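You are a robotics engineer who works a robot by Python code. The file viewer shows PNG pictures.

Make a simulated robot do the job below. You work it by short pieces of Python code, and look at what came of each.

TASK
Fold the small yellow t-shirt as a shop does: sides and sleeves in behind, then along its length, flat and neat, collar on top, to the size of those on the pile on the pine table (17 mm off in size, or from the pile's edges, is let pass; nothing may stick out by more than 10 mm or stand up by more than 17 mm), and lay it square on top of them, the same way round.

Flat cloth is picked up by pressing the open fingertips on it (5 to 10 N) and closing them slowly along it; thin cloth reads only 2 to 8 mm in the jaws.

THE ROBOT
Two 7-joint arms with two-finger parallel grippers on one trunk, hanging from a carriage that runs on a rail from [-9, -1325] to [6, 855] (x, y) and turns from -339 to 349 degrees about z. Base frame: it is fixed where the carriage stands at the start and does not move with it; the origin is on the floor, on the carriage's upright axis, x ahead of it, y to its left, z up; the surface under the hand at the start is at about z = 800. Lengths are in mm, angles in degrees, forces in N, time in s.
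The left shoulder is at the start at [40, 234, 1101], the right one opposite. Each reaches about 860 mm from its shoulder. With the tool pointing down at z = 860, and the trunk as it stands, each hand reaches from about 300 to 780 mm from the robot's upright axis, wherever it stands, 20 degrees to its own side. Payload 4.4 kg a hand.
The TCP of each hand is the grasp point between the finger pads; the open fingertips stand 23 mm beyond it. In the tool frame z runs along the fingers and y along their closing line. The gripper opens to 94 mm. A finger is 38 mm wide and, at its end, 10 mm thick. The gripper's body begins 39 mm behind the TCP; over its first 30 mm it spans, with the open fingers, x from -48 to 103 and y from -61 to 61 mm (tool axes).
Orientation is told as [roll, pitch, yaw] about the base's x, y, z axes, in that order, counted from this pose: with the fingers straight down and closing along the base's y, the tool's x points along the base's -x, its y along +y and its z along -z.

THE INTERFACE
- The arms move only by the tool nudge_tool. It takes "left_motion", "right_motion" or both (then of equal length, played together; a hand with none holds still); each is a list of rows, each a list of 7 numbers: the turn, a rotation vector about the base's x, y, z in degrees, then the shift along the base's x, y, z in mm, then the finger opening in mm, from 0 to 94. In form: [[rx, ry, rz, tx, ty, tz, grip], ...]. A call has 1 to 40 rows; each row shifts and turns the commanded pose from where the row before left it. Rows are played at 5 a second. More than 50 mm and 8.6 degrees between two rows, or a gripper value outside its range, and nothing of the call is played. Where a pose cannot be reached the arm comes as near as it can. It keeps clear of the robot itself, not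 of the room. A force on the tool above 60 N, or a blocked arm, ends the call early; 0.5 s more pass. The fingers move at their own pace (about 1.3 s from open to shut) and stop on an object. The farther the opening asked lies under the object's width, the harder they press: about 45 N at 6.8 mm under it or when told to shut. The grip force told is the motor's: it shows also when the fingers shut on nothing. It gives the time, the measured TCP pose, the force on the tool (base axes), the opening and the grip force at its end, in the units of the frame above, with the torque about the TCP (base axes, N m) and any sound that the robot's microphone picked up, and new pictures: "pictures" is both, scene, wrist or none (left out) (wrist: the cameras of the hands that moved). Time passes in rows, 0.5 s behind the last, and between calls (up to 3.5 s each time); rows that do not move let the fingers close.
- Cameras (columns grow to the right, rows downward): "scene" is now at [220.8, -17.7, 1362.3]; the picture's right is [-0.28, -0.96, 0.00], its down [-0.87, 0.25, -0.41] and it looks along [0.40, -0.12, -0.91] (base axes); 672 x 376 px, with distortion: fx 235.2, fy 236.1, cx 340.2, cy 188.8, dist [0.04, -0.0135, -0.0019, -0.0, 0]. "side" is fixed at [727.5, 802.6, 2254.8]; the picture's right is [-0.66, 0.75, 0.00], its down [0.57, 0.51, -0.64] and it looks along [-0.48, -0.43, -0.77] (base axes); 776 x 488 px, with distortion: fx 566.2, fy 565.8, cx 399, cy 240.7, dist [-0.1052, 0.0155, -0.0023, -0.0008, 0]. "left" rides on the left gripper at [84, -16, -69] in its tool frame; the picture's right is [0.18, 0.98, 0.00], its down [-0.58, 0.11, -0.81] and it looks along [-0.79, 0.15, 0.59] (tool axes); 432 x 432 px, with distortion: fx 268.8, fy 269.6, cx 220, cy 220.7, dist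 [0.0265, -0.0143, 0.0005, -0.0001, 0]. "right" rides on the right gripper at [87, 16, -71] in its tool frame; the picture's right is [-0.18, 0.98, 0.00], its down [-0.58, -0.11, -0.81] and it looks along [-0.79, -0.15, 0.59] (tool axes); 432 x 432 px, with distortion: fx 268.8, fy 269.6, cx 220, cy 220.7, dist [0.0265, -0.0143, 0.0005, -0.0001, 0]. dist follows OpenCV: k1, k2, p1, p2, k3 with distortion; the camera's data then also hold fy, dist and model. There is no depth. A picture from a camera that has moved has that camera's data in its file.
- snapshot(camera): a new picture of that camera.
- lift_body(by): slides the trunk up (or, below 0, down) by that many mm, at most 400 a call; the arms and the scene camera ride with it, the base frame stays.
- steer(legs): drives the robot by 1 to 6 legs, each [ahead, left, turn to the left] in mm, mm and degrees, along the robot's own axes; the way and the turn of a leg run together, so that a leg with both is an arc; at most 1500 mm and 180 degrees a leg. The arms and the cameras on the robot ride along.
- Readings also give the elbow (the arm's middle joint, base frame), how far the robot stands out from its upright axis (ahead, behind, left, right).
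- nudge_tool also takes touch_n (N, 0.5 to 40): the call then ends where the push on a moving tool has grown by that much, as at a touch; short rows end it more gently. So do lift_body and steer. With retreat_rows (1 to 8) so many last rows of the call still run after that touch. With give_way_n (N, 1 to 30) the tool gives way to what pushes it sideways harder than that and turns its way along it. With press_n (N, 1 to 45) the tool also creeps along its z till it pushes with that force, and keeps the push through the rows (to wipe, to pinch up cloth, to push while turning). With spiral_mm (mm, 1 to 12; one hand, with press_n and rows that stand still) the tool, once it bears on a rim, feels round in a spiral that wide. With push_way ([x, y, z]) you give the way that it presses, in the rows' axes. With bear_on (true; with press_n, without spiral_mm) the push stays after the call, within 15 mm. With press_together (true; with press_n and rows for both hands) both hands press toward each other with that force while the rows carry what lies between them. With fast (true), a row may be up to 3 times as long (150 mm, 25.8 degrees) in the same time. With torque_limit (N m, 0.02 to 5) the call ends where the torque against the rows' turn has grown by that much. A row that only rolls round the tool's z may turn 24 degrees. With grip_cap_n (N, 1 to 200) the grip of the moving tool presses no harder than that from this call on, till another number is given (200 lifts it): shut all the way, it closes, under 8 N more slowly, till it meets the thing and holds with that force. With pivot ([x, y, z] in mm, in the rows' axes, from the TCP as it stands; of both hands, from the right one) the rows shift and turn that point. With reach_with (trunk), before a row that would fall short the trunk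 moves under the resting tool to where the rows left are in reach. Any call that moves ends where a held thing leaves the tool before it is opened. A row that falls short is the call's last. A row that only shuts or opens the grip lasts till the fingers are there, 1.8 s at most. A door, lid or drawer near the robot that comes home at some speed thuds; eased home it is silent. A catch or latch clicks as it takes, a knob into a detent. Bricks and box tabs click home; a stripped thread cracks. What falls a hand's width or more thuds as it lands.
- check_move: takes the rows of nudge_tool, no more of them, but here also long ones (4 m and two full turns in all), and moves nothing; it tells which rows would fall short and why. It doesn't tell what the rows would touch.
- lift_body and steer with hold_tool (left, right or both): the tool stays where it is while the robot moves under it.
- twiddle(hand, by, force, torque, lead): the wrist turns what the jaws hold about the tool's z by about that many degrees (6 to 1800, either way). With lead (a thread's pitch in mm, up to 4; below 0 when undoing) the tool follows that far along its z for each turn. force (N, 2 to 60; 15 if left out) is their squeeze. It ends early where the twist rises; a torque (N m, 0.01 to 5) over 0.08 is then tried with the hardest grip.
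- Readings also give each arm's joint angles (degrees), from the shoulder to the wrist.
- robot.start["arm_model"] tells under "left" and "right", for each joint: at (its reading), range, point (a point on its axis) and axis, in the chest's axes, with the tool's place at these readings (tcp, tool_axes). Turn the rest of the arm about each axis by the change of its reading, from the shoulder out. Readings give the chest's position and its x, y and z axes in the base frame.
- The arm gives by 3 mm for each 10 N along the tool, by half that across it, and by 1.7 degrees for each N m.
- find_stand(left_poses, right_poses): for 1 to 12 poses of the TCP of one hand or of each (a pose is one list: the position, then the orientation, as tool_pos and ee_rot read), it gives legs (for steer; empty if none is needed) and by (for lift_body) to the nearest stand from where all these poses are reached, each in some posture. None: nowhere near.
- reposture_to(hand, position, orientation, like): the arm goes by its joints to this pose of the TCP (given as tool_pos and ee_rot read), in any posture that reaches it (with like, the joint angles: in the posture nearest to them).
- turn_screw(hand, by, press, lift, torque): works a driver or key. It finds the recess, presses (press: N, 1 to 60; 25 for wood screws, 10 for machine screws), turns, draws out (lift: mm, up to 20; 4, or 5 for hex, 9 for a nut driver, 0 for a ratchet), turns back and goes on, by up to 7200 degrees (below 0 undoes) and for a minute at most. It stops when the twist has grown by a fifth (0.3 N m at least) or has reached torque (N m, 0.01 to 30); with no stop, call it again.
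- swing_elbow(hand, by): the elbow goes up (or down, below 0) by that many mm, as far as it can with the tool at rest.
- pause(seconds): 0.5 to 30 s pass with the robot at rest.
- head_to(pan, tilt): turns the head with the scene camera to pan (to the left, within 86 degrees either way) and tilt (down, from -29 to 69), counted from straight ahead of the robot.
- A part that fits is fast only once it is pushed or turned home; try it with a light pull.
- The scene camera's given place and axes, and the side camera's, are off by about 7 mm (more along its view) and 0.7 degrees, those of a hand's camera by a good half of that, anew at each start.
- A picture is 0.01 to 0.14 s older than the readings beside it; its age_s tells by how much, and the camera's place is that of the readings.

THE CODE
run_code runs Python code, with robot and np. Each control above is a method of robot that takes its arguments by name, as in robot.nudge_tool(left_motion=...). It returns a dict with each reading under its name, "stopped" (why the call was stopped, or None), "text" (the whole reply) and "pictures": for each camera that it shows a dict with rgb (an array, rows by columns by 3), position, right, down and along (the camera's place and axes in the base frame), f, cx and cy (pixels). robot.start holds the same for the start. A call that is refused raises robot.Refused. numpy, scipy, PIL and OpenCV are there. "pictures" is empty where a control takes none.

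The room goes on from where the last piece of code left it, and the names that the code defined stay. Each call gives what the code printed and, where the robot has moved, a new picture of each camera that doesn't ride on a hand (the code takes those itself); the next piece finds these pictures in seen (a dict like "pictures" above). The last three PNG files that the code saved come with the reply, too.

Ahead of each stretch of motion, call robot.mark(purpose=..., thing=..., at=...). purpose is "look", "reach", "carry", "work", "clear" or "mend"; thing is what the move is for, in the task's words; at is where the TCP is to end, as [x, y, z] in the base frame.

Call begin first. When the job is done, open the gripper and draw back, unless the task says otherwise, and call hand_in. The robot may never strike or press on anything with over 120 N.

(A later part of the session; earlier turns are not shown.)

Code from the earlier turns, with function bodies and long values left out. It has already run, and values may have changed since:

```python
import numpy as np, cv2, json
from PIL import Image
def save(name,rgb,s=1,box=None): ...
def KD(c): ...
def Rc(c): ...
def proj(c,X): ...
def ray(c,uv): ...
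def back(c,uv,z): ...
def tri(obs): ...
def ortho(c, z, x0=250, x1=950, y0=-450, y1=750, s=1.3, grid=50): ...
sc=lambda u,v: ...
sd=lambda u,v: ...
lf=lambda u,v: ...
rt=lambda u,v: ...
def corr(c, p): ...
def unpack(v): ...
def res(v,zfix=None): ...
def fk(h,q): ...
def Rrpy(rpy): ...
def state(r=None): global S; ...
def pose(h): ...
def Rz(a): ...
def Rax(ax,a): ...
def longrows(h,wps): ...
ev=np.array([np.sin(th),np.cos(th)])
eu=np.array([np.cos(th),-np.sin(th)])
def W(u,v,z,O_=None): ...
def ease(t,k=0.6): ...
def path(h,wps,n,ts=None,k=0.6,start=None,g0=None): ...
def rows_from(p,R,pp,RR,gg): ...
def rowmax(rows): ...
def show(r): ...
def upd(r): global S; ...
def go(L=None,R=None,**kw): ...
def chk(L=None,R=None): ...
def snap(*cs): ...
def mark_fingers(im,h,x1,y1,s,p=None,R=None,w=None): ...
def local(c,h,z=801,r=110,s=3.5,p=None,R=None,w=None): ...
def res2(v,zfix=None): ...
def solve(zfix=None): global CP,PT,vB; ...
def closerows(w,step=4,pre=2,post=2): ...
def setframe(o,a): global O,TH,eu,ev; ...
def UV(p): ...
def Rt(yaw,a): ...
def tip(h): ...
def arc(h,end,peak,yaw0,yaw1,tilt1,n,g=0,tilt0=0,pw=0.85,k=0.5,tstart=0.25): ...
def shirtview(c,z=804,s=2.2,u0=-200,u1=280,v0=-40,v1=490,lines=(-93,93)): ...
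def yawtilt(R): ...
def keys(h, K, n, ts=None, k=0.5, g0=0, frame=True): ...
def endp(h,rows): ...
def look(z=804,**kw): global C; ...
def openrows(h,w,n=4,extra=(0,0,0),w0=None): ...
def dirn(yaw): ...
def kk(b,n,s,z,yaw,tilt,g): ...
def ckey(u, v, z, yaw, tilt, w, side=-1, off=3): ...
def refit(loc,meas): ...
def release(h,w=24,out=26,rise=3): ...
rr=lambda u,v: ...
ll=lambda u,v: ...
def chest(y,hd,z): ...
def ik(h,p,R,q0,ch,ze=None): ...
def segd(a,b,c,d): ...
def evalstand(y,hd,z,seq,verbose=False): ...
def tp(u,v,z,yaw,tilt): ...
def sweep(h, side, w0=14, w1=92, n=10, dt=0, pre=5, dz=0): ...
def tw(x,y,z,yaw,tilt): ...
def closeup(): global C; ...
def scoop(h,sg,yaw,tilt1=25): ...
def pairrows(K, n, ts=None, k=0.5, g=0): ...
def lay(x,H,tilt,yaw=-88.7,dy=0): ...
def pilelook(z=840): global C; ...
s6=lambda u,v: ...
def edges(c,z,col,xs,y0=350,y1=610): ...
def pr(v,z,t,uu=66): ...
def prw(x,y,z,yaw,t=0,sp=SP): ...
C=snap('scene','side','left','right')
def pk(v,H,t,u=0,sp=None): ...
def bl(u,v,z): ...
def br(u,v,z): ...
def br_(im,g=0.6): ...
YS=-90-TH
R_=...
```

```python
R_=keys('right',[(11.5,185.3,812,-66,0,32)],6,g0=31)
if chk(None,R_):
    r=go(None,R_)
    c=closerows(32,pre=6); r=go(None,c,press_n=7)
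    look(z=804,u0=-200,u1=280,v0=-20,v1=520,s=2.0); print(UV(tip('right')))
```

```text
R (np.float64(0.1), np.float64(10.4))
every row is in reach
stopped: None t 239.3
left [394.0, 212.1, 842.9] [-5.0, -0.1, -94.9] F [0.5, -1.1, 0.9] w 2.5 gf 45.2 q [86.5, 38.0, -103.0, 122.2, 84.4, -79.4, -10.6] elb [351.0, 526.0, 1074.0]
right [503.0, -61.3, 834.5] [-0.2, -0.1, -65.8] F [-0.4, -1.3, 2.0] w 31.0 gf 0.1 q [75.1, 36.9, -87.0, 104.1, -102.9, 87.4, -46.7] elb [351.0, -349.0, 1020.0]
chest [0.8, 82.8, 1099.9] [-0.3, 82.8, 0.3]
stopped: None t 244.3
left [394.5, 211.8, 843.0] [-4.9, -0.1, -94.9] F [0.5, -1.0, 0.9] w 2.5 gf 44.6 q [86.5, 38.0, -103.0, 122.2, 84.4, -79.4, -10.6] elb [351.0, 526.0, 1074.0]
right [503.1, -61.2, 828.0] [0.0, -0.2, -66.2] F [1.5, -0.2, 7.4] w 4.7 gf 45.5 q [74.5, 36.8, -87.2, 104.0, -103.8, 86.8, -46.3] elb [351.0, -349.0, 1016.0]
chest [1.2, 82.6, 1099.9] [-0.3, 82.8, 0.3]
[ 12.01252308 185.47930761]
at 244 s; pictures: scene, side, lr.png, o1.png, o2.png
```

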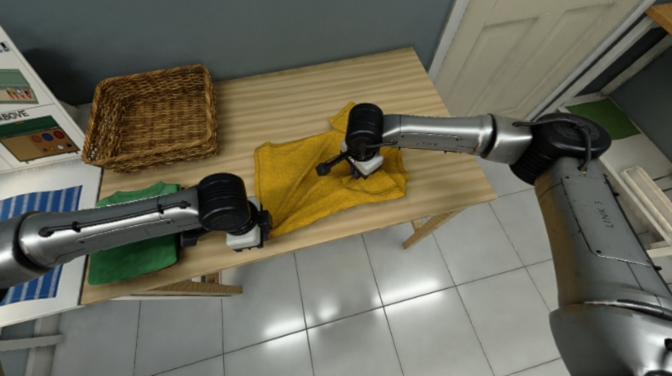

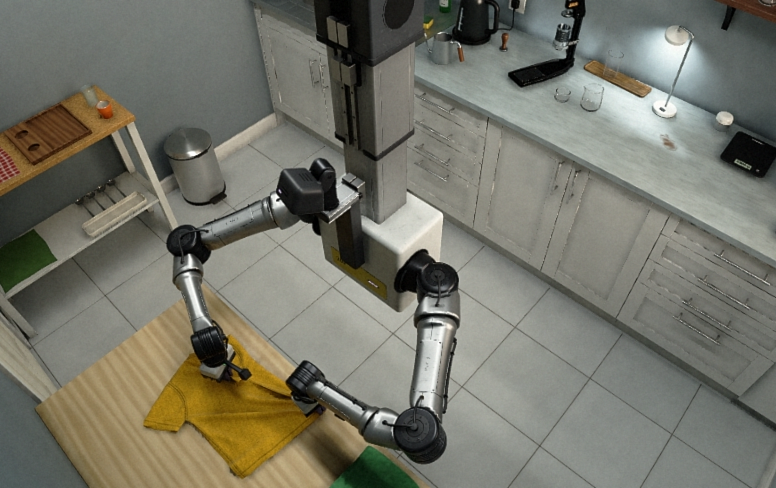

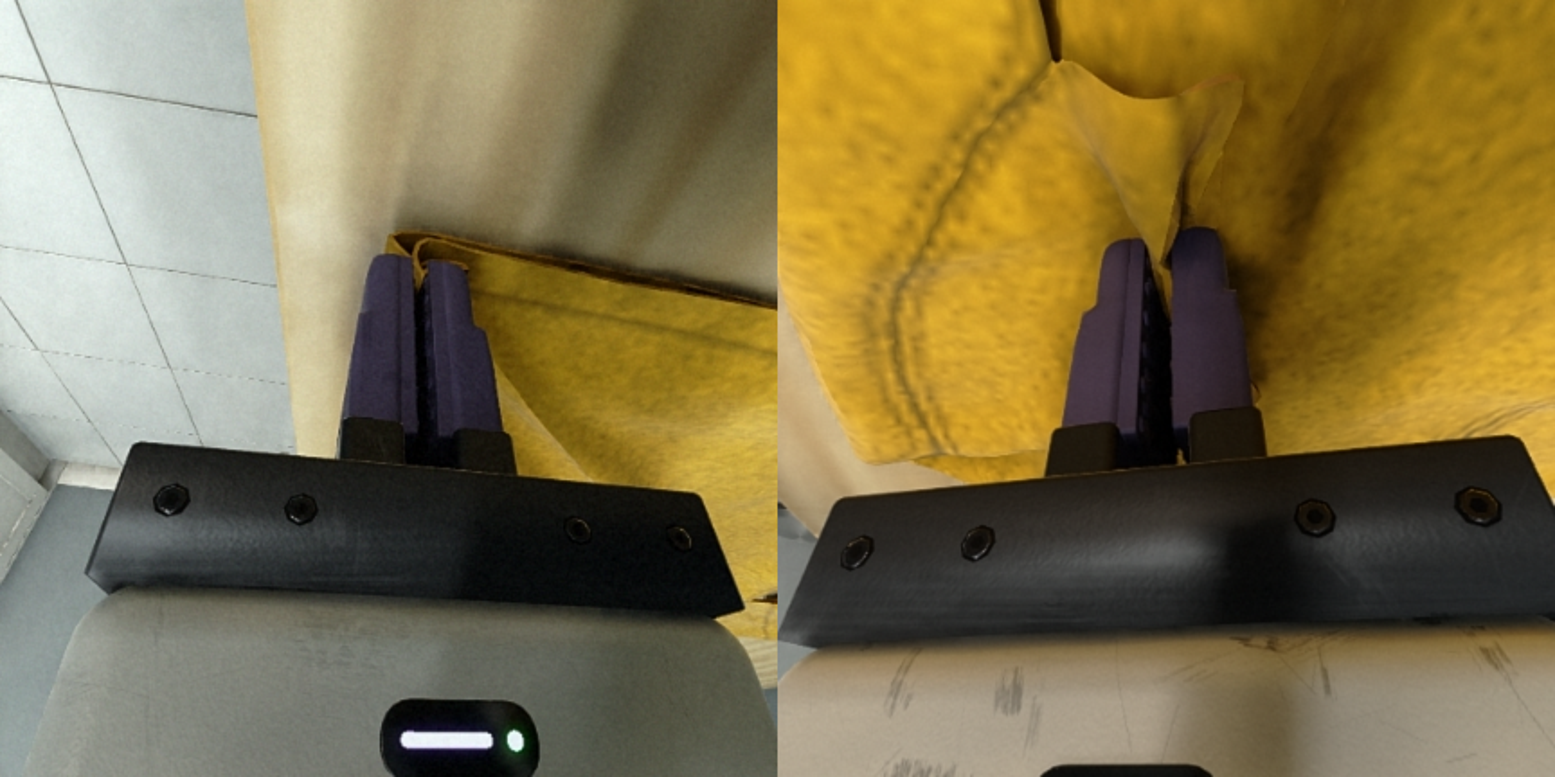

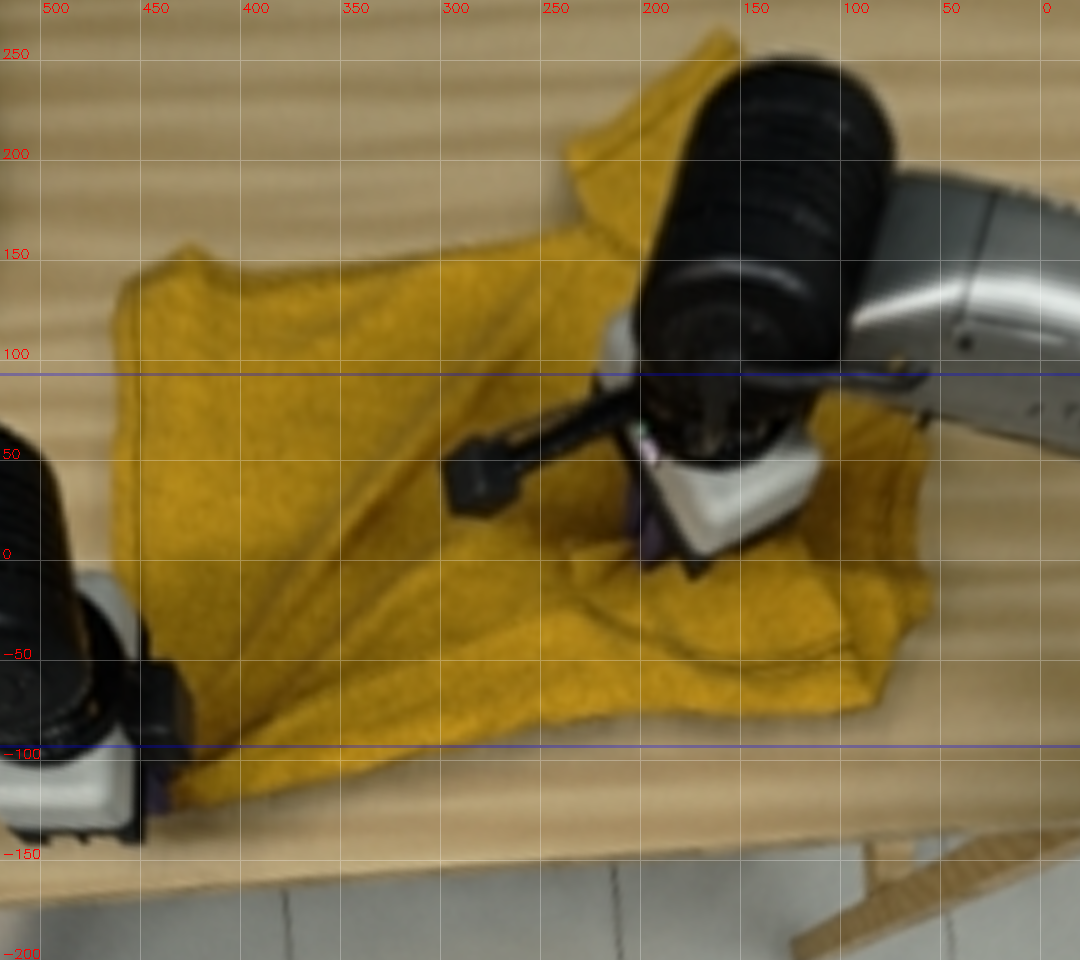

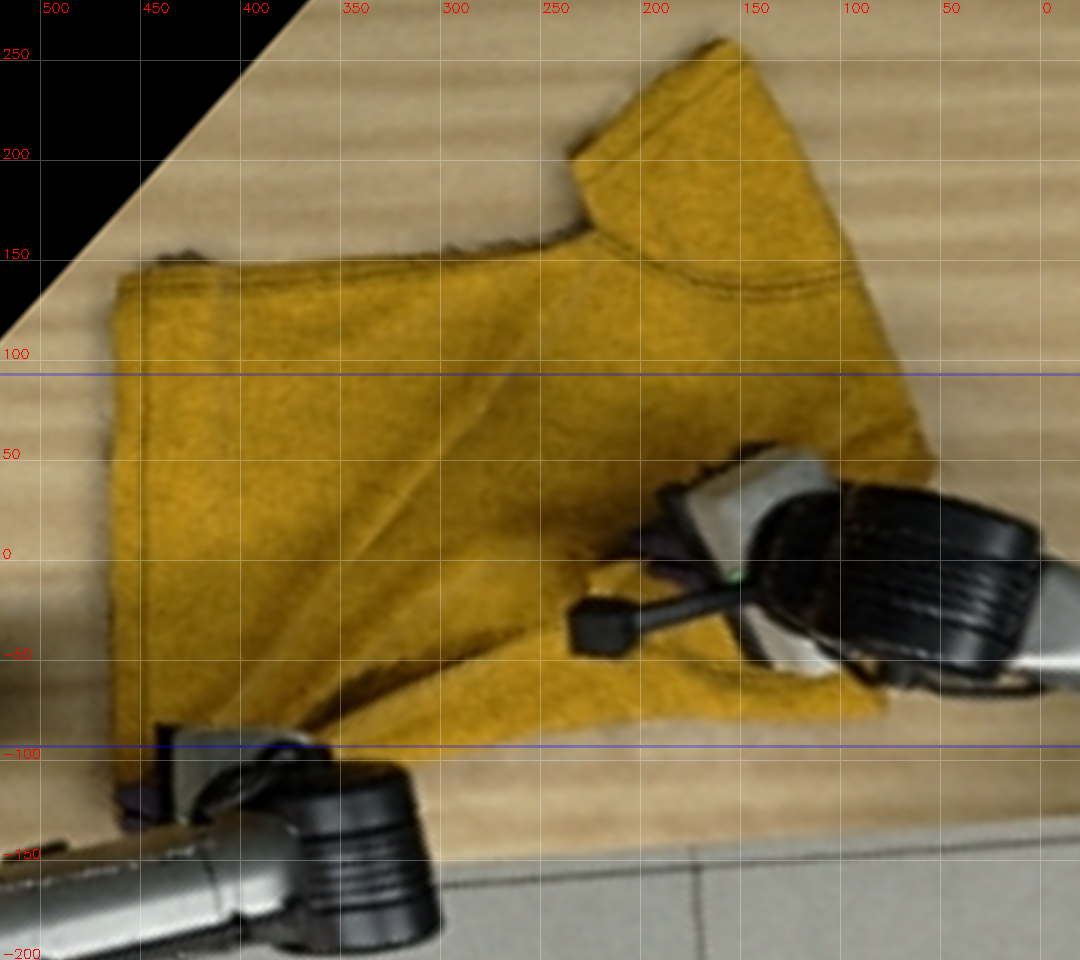

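```python
robot.mark(purpose="mend",thing="near side of the yellow t-shirt: fold it in",at=[float(x) for x in W(-26,476,838)])
L=keys('left',[(-100,457,842,YS,10,0),(-58,470,840,YS,16,0)],9,ts=[1,2])
R_=keys('right',[(14,184,822,-66,4,0),(20,183,834,-66,10,0)],9,ts=[1,2])
if chk(L,R_):
    r=go(L,R_)
    look(z=804,u0=-200,u1=280,v0=-20,v1=520,s=2.0); print(UV(tip('right')))
```

```text
L (np.float64(1.6), np.float64(11.7))
R (np.float64(1.5), np.float64(4.5))
every row is in reach
stopped: None t 246.6
left [463.9, 227.4, 862.2] [-16.1, 0.2, -94.9] F [-0.7, 0.5, 0.0] w 2.5 gf 45.4 q [87.2, 35.0, -99.6, 103.2, 99.5, -87.2, -28.0] elb [362.0, 509.0, 1079.0]
right [514.2, -63.4, 854.1] [-9.7, 0.5, -66.0] F [0.6, 1.3, -0.7] w 4.3 gf 44.8 q [77.6, 33.4, -86.4, 96.4, -94.1, 95.2, -50.7] elb [366.0, -330.0, 1031.0]
chest [0.8, 82.7, 1099.9] [-0.3, 82.8, 0.3]
[ 19.7380591  182.61973654]
at 247 s; pictures: scene, side, lr.png, o1.png, o2.png
```

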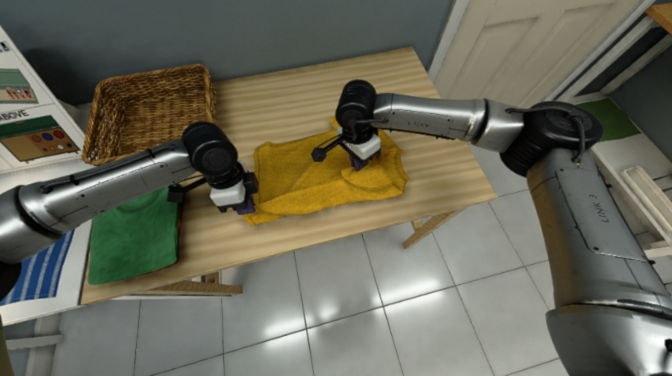

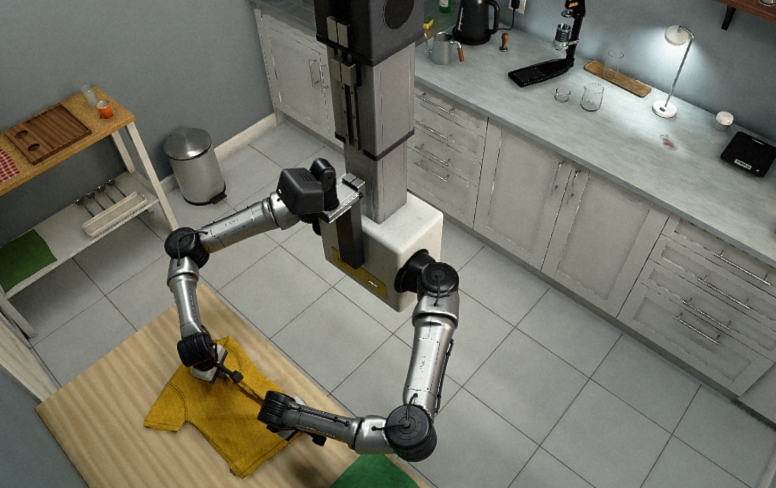

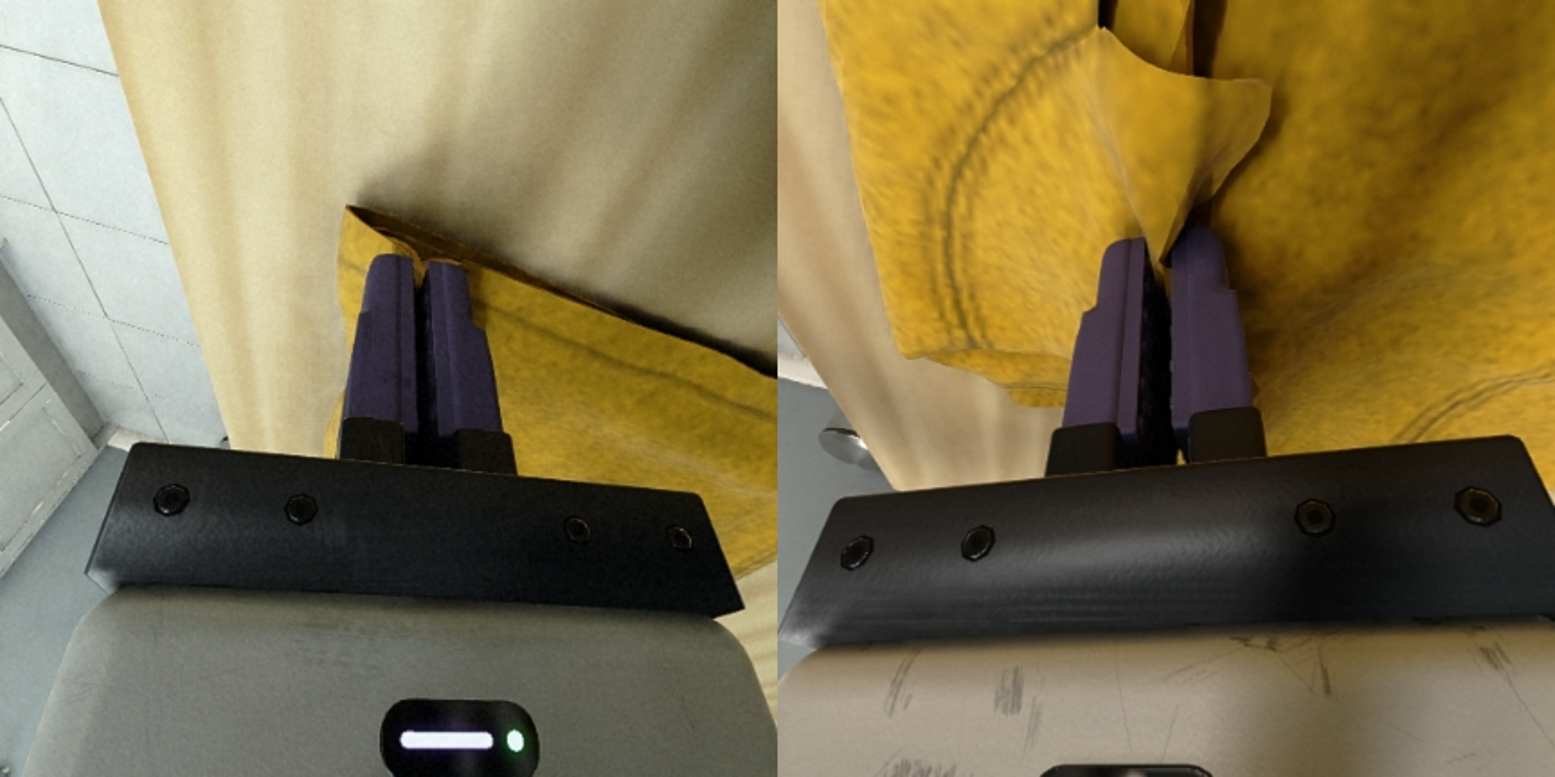

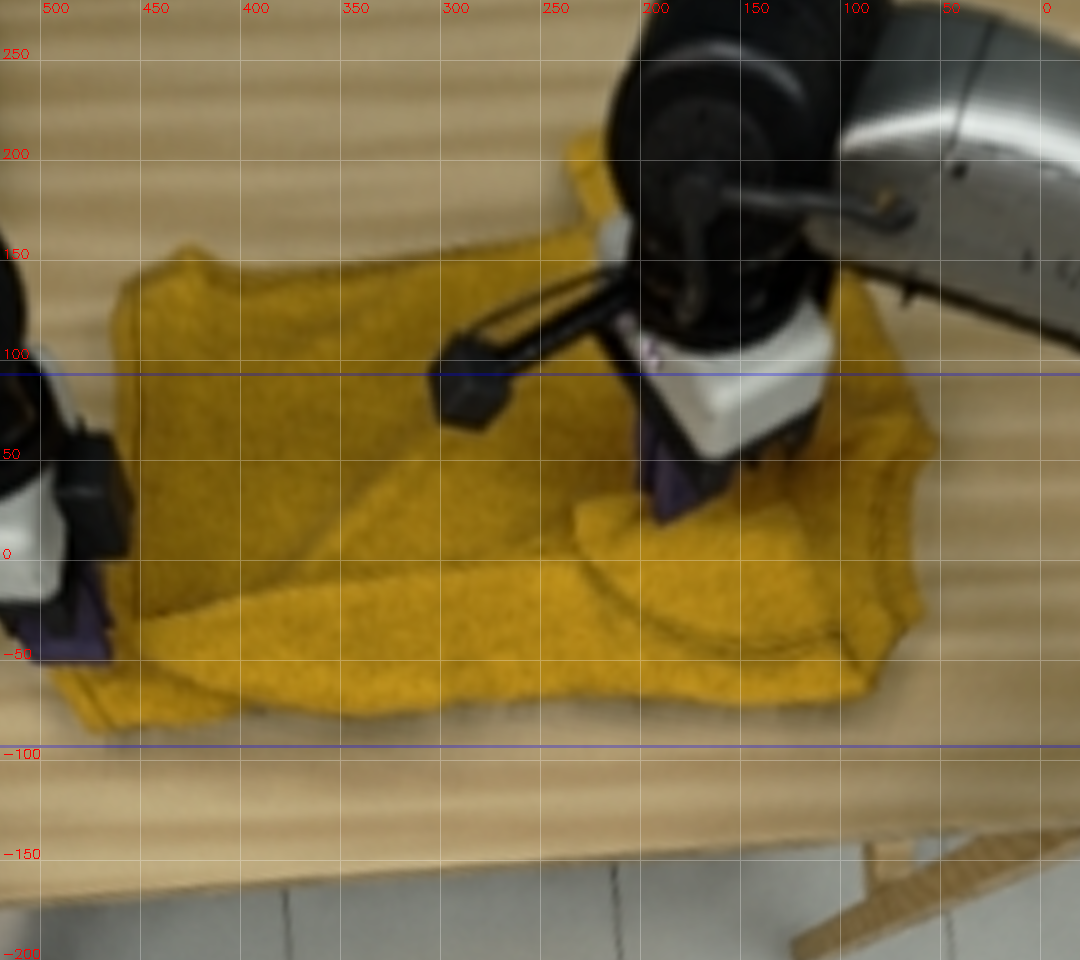

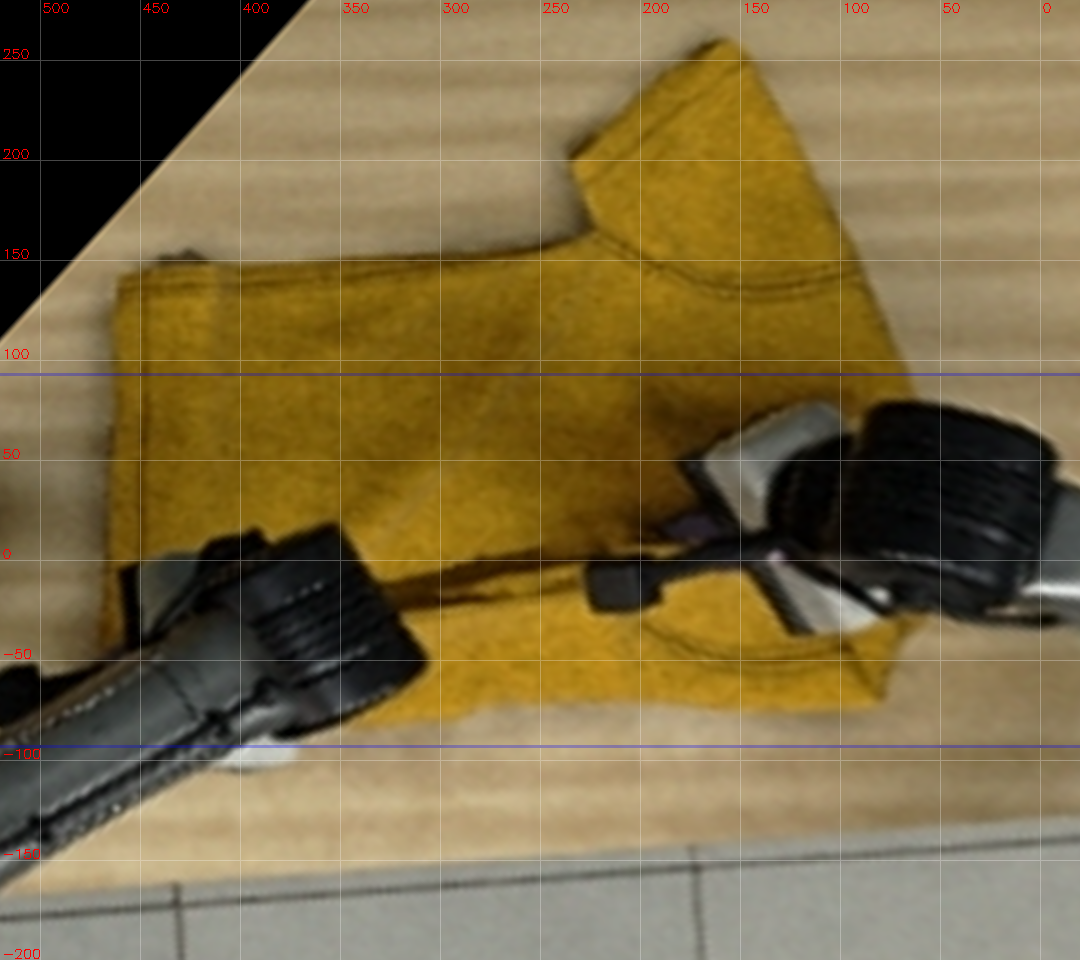

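```python
L=keys('left',[(-40,475,828,YS,23,0),(-28,478,815,YS,28,0)],7,ts=[1,2])
R_=keys('right',[(28,183,828,-66,20,0),(35,183,818,-66,28,0)],7,ts=[1,2])
if chk(L,R_):
    r=go(L,R_)
    look(z=804,u0=-200,u1=280,v0=-20,v1=520,s=2.0); print(UV(tip('right')),UV(tip('left')))
```

```text
L (np.float64(2.3), np.float64(8.4))
R (np.float64(3.4), np.float64(4.9))
every row is in reach
stopped: None t 248.4
left [499.9, 233.2, 835.5] [-27.9, -0.1, -95.2] F [1.0, -1.6, 1.5] w 2.5 gf 45.0 q [84.1, 29.1, -100.8, 85.7, 107.5, -93.7, -40.0] elb [378.0, 475.0, 1060.0]
right [535.7, -61.5, 838.0] [-28.1, -0.1, -65.8] F [0.1, 1.6, -0.5] w 4.3 gf 44.9 q [82.2, 23.6, -97.0, 76.8, -80.7, 103.0, -59.5] elb [395.0, -271.0, 1048.0]
chest [0.9, 82.8, 1100.4] [-0.3, 82.8, 0.3]
[ 35.03661149 182.77605279] [-27.6350722  478.55257397]
at 249 s; pictures: scene, side, lr.png, o1.png, o2.png
```

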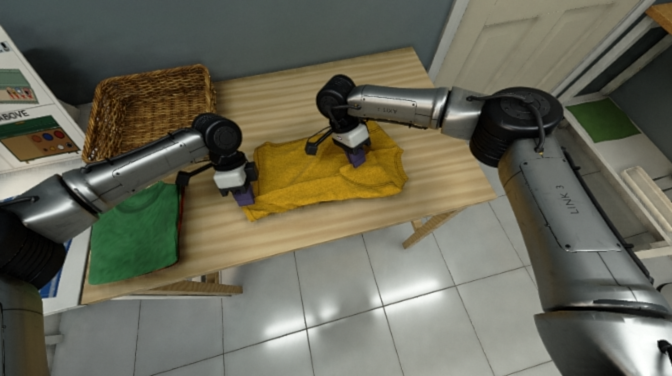

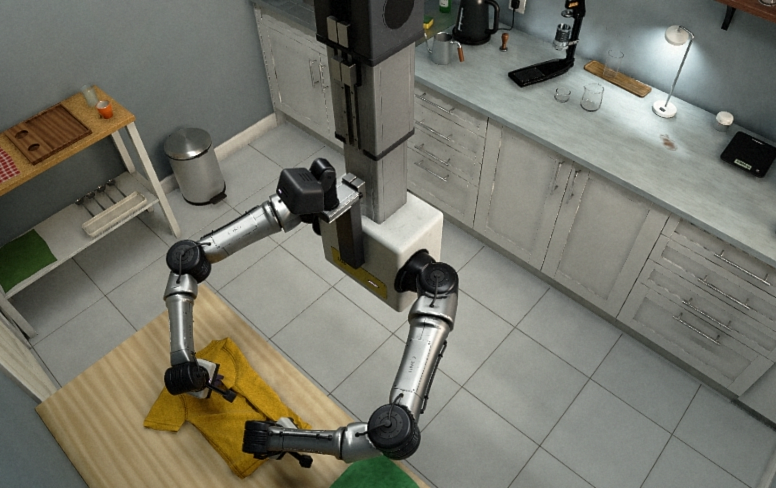

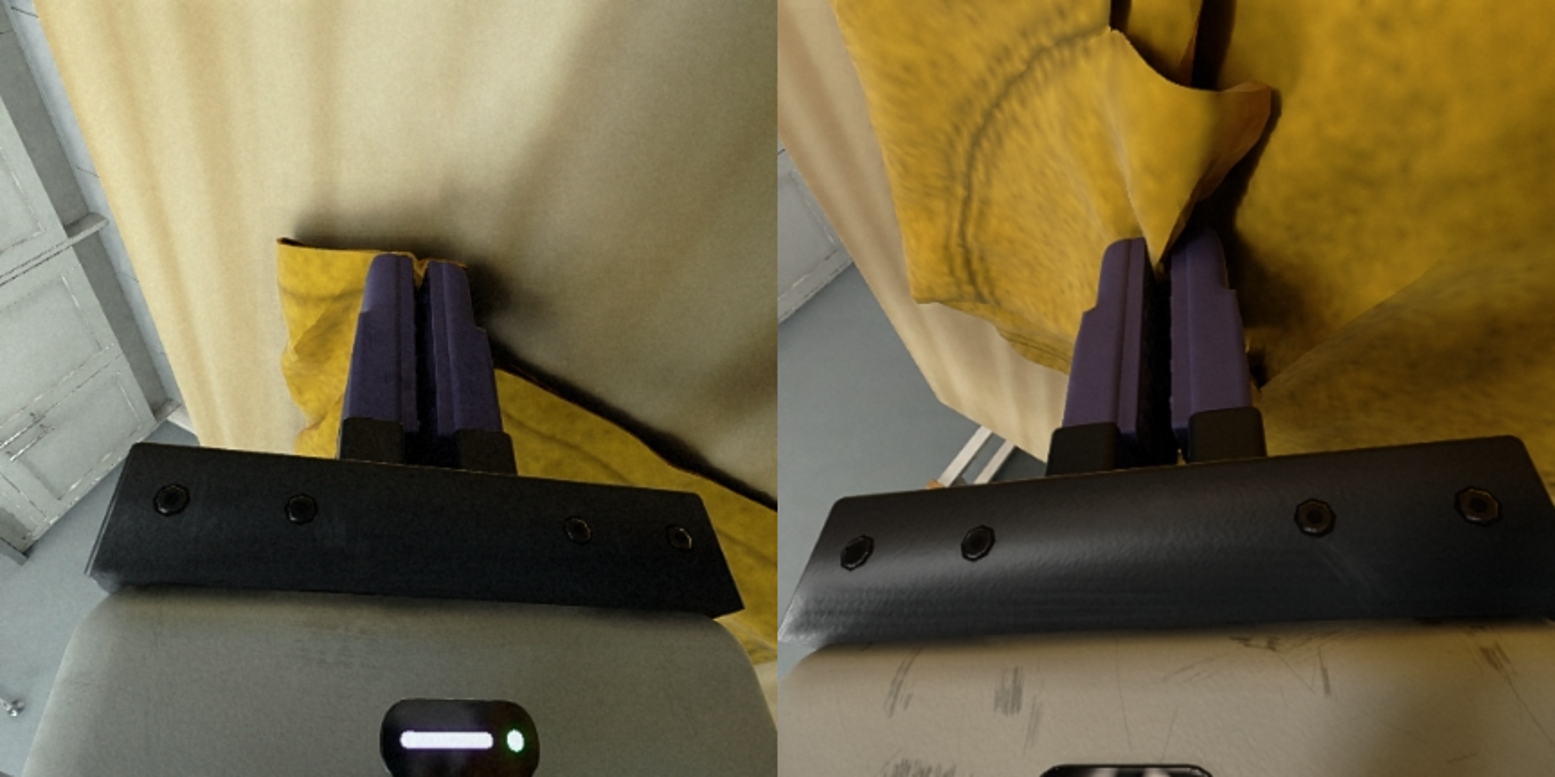

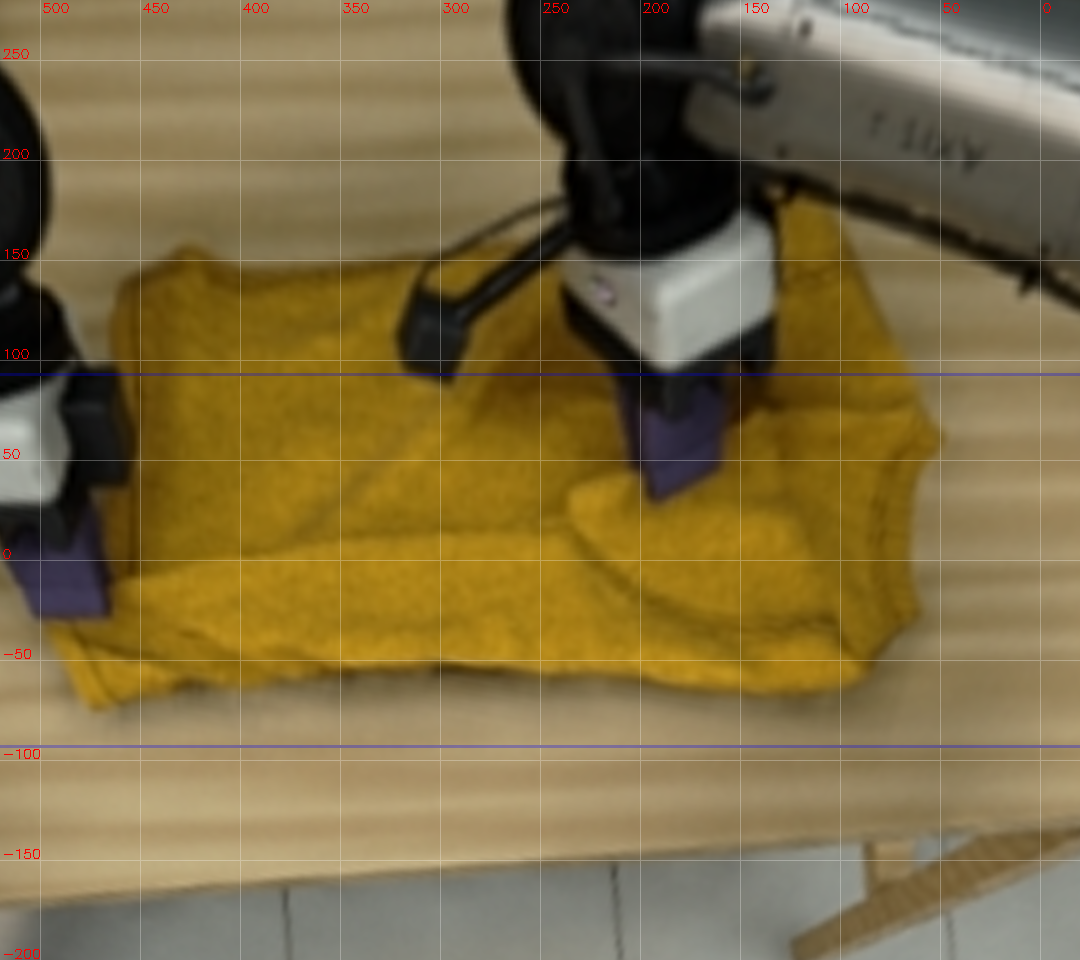

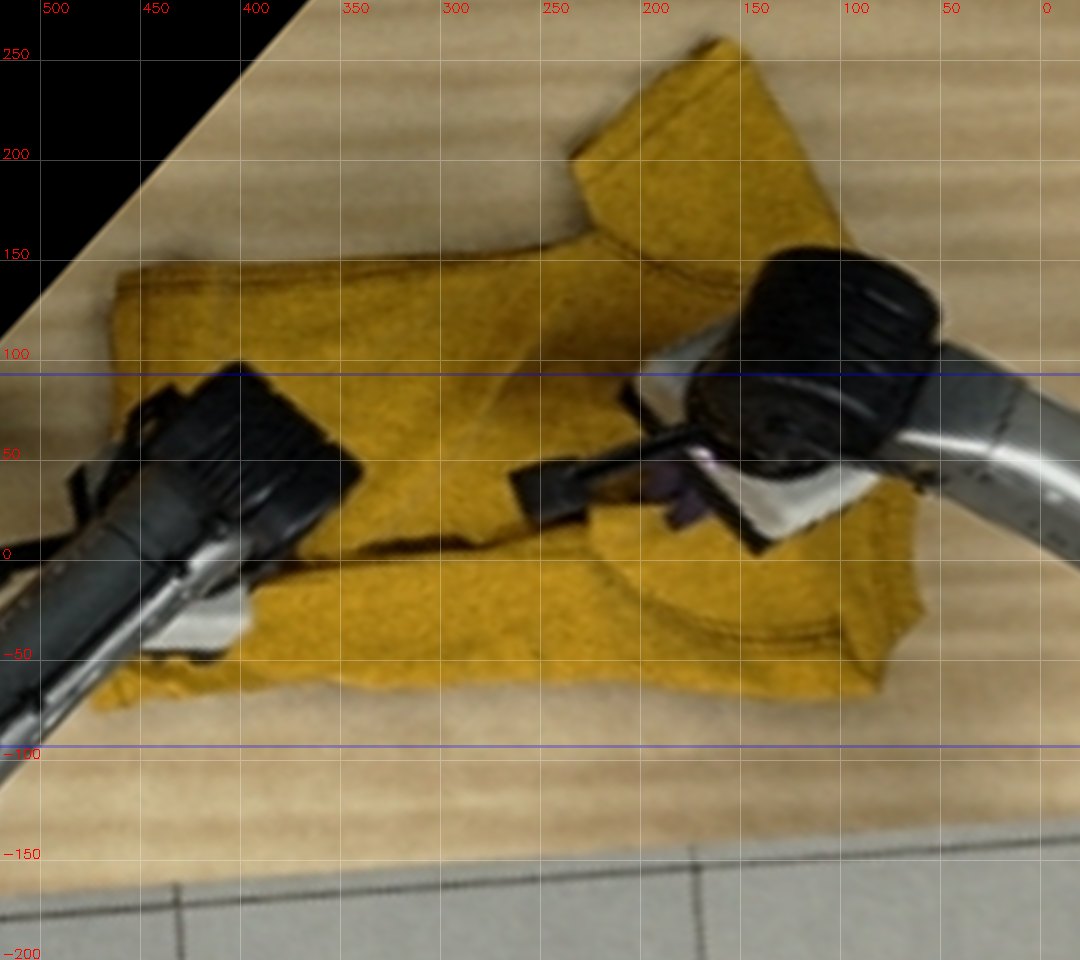

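```python
robot.mark(purpose="clear",thing="near side of the yellow t-shirt",at=[float(x) for x in W(-5,478,865)])
r=go(release('left'),release('right'))
robot.mark(purpose="mend",thing="hem and far sleeve of the yellow t-shirt",at=[float(x) for x in W(62,446,875)])
L=keys('left',[(22,462,860,YS,12,60),(62,446,852,YS,0,92)],12,ts=[1,2],g0=24)
R_=keys('right',[(130,184,872,-64,10,30),(208,186,865,-62,-4,32)],12,ts=[1,2],g0=24)
if chk(L,R_):
    r=go(L,R_)
    look(z=804,u0=-200,u1=280,v0=-20,v1=520,s=2.0)
```

```text
stopped: None t 250.4
left [502.7, 233.4, 867.0] [-28.1, 0.0, -95.1] F [1.1, -1.6, 0.3] w 24.2 gf 0.0 q [86.4, 29.6, -99.2, 86.5, 109.4, -96.6, -39.0] elb [379.0, 477.0, 1074.0]
right [539.0, -59.8, 869.0] [-28.4, 0.2, -65.9] F [-0.2, -0.8, -1.5] w 24.2 gf 0.0 q [87.0, 23.4, -99.9, 77.2, -75.8, 103.1, -59.6] elb [398.0, -270.0, 1076.0]
chest [1.0, 82.9, 1100.0] [-0.3, 82.8, 0.3]
L (np.float64(3.1), np.float64(9.1))
R (np.float64(3.6), np.float64(17.5))
every row is in reach
stopped: None t 253.3
left [575.2, 193.6, 874.5] [-0.2, -0.1, -95.3] F [1.3, 0.4, 0.6] w 92.1 gf 0.1 q [88.2, 26.1, -98.3, 86.3, 89.2, -80.9, -35.3] elb [388.0, 456.0, 1089.0]
right [697.2, -78.3, 887.9] [4.1, -0.4, -62.0] F [-1.9, 0.0, 0.3] w 31.3 gf 0.1 q [87.0, 19.7, -94.4, 55.0, -90.2, 79.9, -82.2] elb [405.0, -246.0, 1084.0]
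chest [0.9, 82.8, 1105.1] [-0.3, 82.8, 0.3]
at 253 s; pictures: scene, side, lr.png, o1.png, o2.png
```

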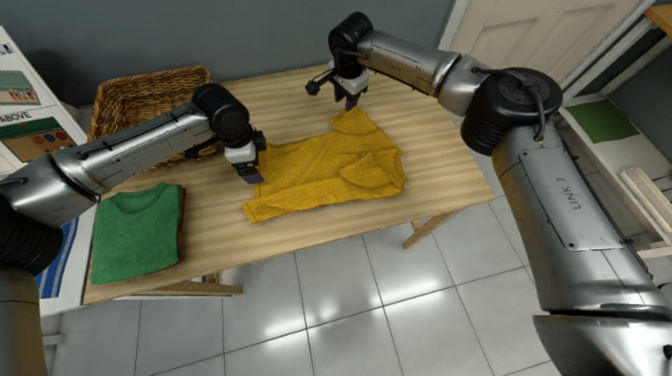

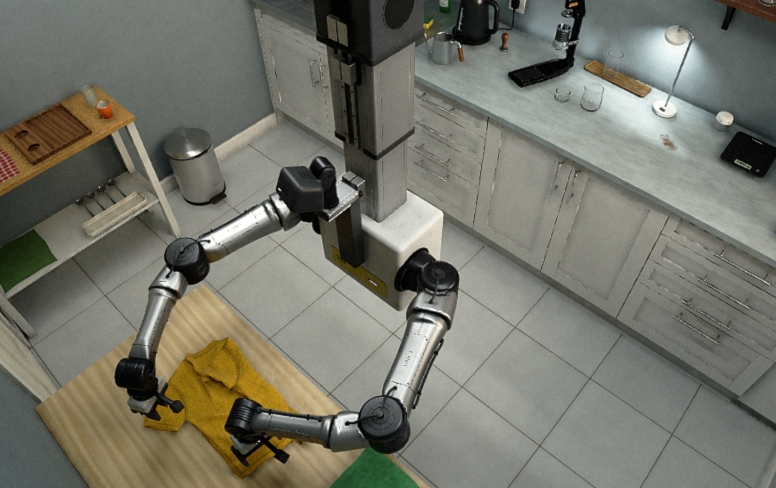

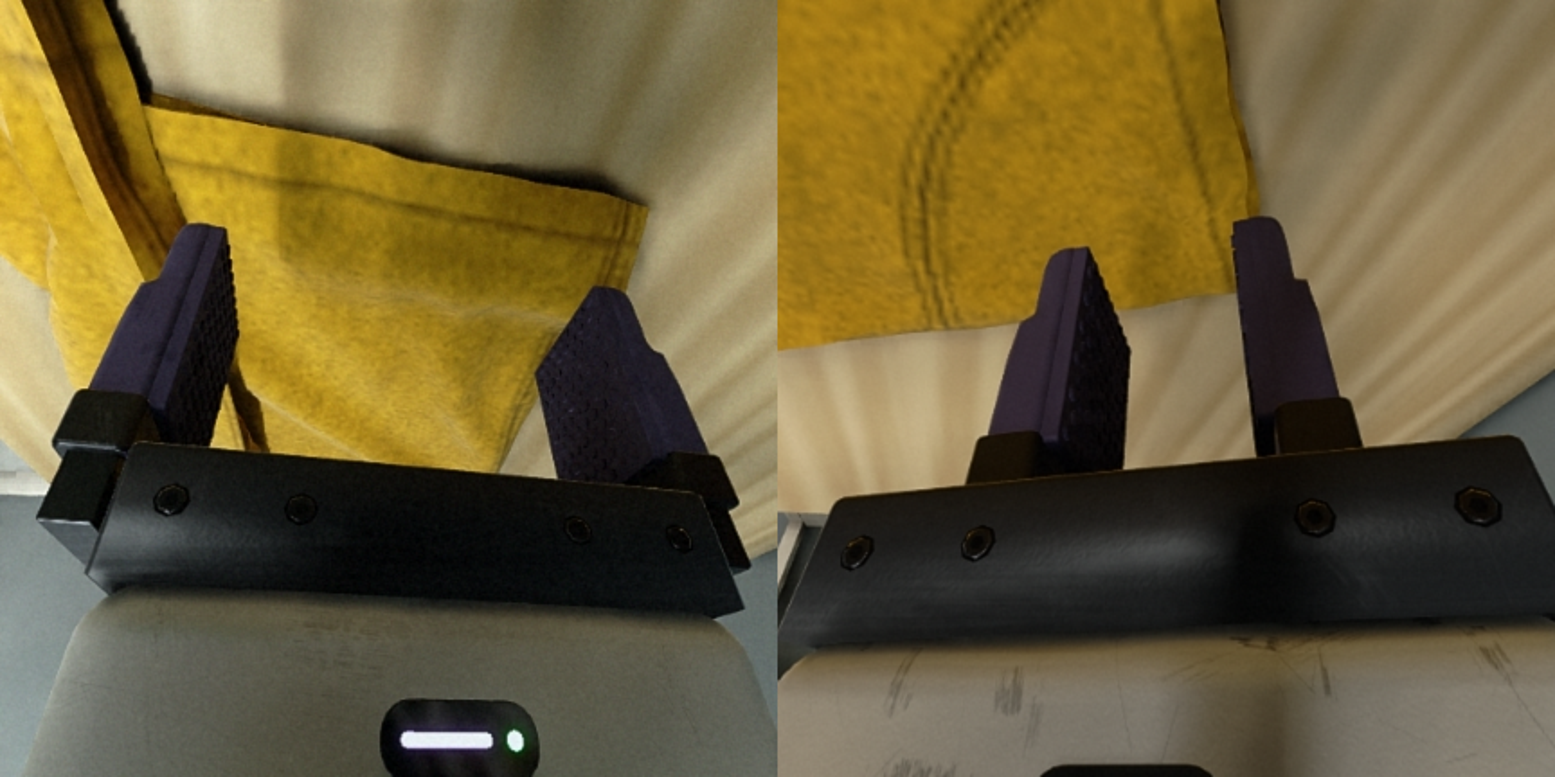

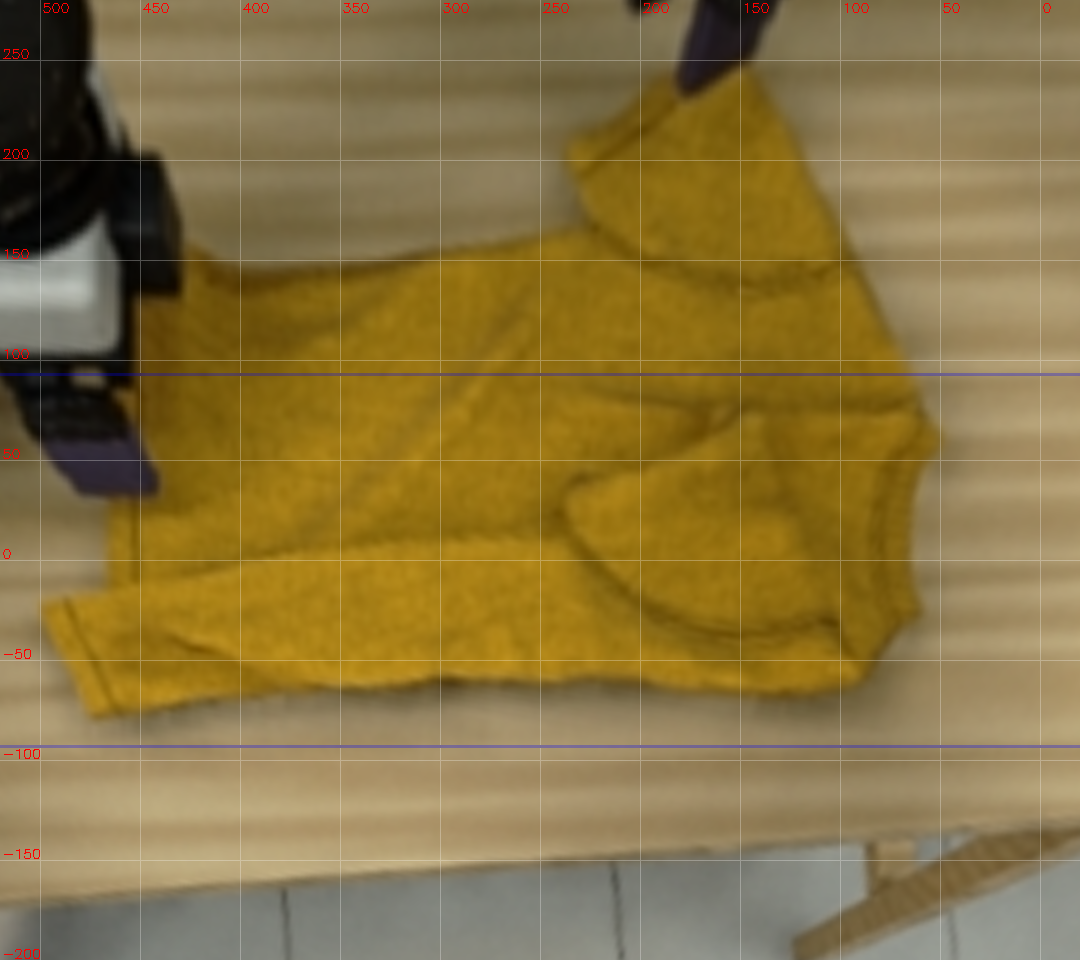

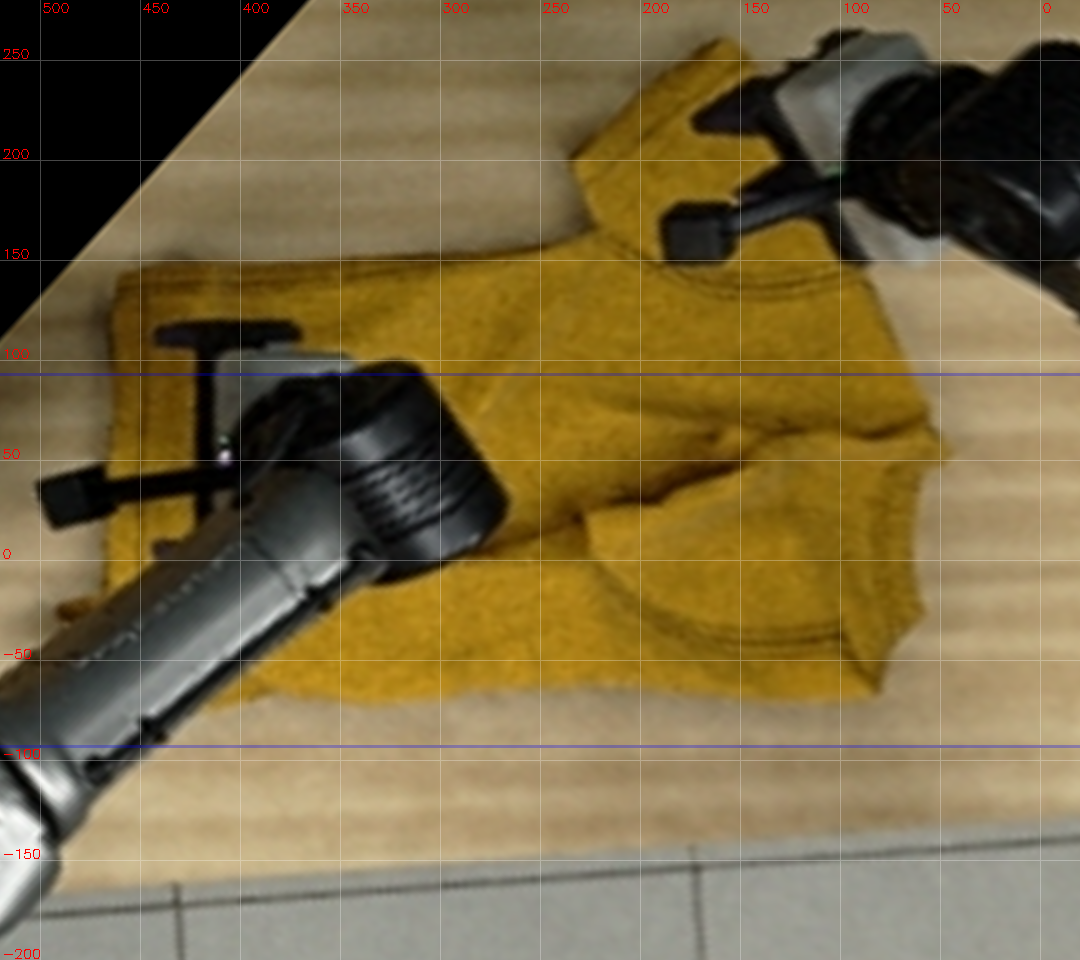

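```python
print([br(*p,805) for p in((1218,2),(1245,140),(1260,212))],[bl(*p,806) for p in((150,100),(400,150),(648,208),(600,300))])
a,b=br(1218,2,805),br(1260,212,805); t=(a-b)/np.linalg.norm(a-b); n_=np.array([t[1],-t[0]]); print(t,n_)
mid=a+(np.array([231,195])-a)@t*t; q=mid-20*n_; yw=np.degrees(np.arctan2(n_[1],n_[0]))-TH-90; print(mid,q,yw)
L=keys('left',[(58,445,810,YS,0,92)],6,g0=92); R_=keys('right',[(q[0],q[1],810,yw,0,32)],6,g0=31)
if chk(L,R_):
    r=go(L,R_)
    c=closerows(32,pre=6); d=(8*eu+30*ev)/7
    Lr=[[0,0,0,0,0,0,92]]*6+[[0,0,0,float(d[0]),float(d[1]),0,92]]*7+[[0,0,0,0,0,0,92]]*2
    r=go(Lr,c,press_n=7)
    look(z=804,u0=-200,u1=280,v0=-20,v1=520,s=2.0)
```

```text
[array([205.9, 231.6]), array([229.1, 204. ]), array([246.3, 183.9])] [array([-14.3, 467.8]), array([ 55.4, 467. ]), array([138.1, 462.8]), array([143. , 423.6])]
[-0.64630074  0.7630828 ] [0.7630828  0.64630074]
[234.43481017 197.9091474 ] [219.17315418 184.98313268] -54.73672963093306
L (np.float64(0.1), np.float64(8.7))
R (np.float64(1.7), np.float64(11.7))
every row is in reach
stopped: None t 255.1
left [571.8, 193.3, 832.6] [0.3, -0.1, -94.7] F [0.8, -2.8, -0.8] w 92.1 gf 0.0 q [84.4, 25.8, -99.4, 85.7, 85.6, -77.5, -34.3] elb [387.0, 455.0, 1066.0]
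right [708.6, -80.4, 832.4] [0.1, 0.2, -54.6] F [0.1, -0.1, 0.4] w 31.3 gf 0.1 q [82.2, 12.9, -95.1, 40.1, -89.5, 79.7, -97.6] elb [411.0, -203.0, 1052.0]
chest [0.9, 82.8, 1105.1] [-0.3, 82.8, 0.3]
stopped: None t 263.1
left [583.3, 220.8, 825.9] [0.2, -0.3, -94.7] F [1.1, -2.5, 7.1] w 92.1 gf 0.6 q [83.4, 28.2, -99.0, 84.0, 85.4, -77.1, -38.3] elb [380.0, 469.0, 1061.0]
right [710.4, -80.0, 826.4] [0.0, -0.2, -54.6] F [2.0, -0.5, 6.7] w 4.3 gf 10.9 q [81.7, 12.2, -95.3, 38.9, -89.8, 79.2, -98.1] elb [411.0, -198.0, 1048.0]
chest [1.8, 82.4, 1105.1] [-0.3, 82.8, 0.3]
at 263 s; pictures: scene, side, lr.png, o1.png, o2.png
```

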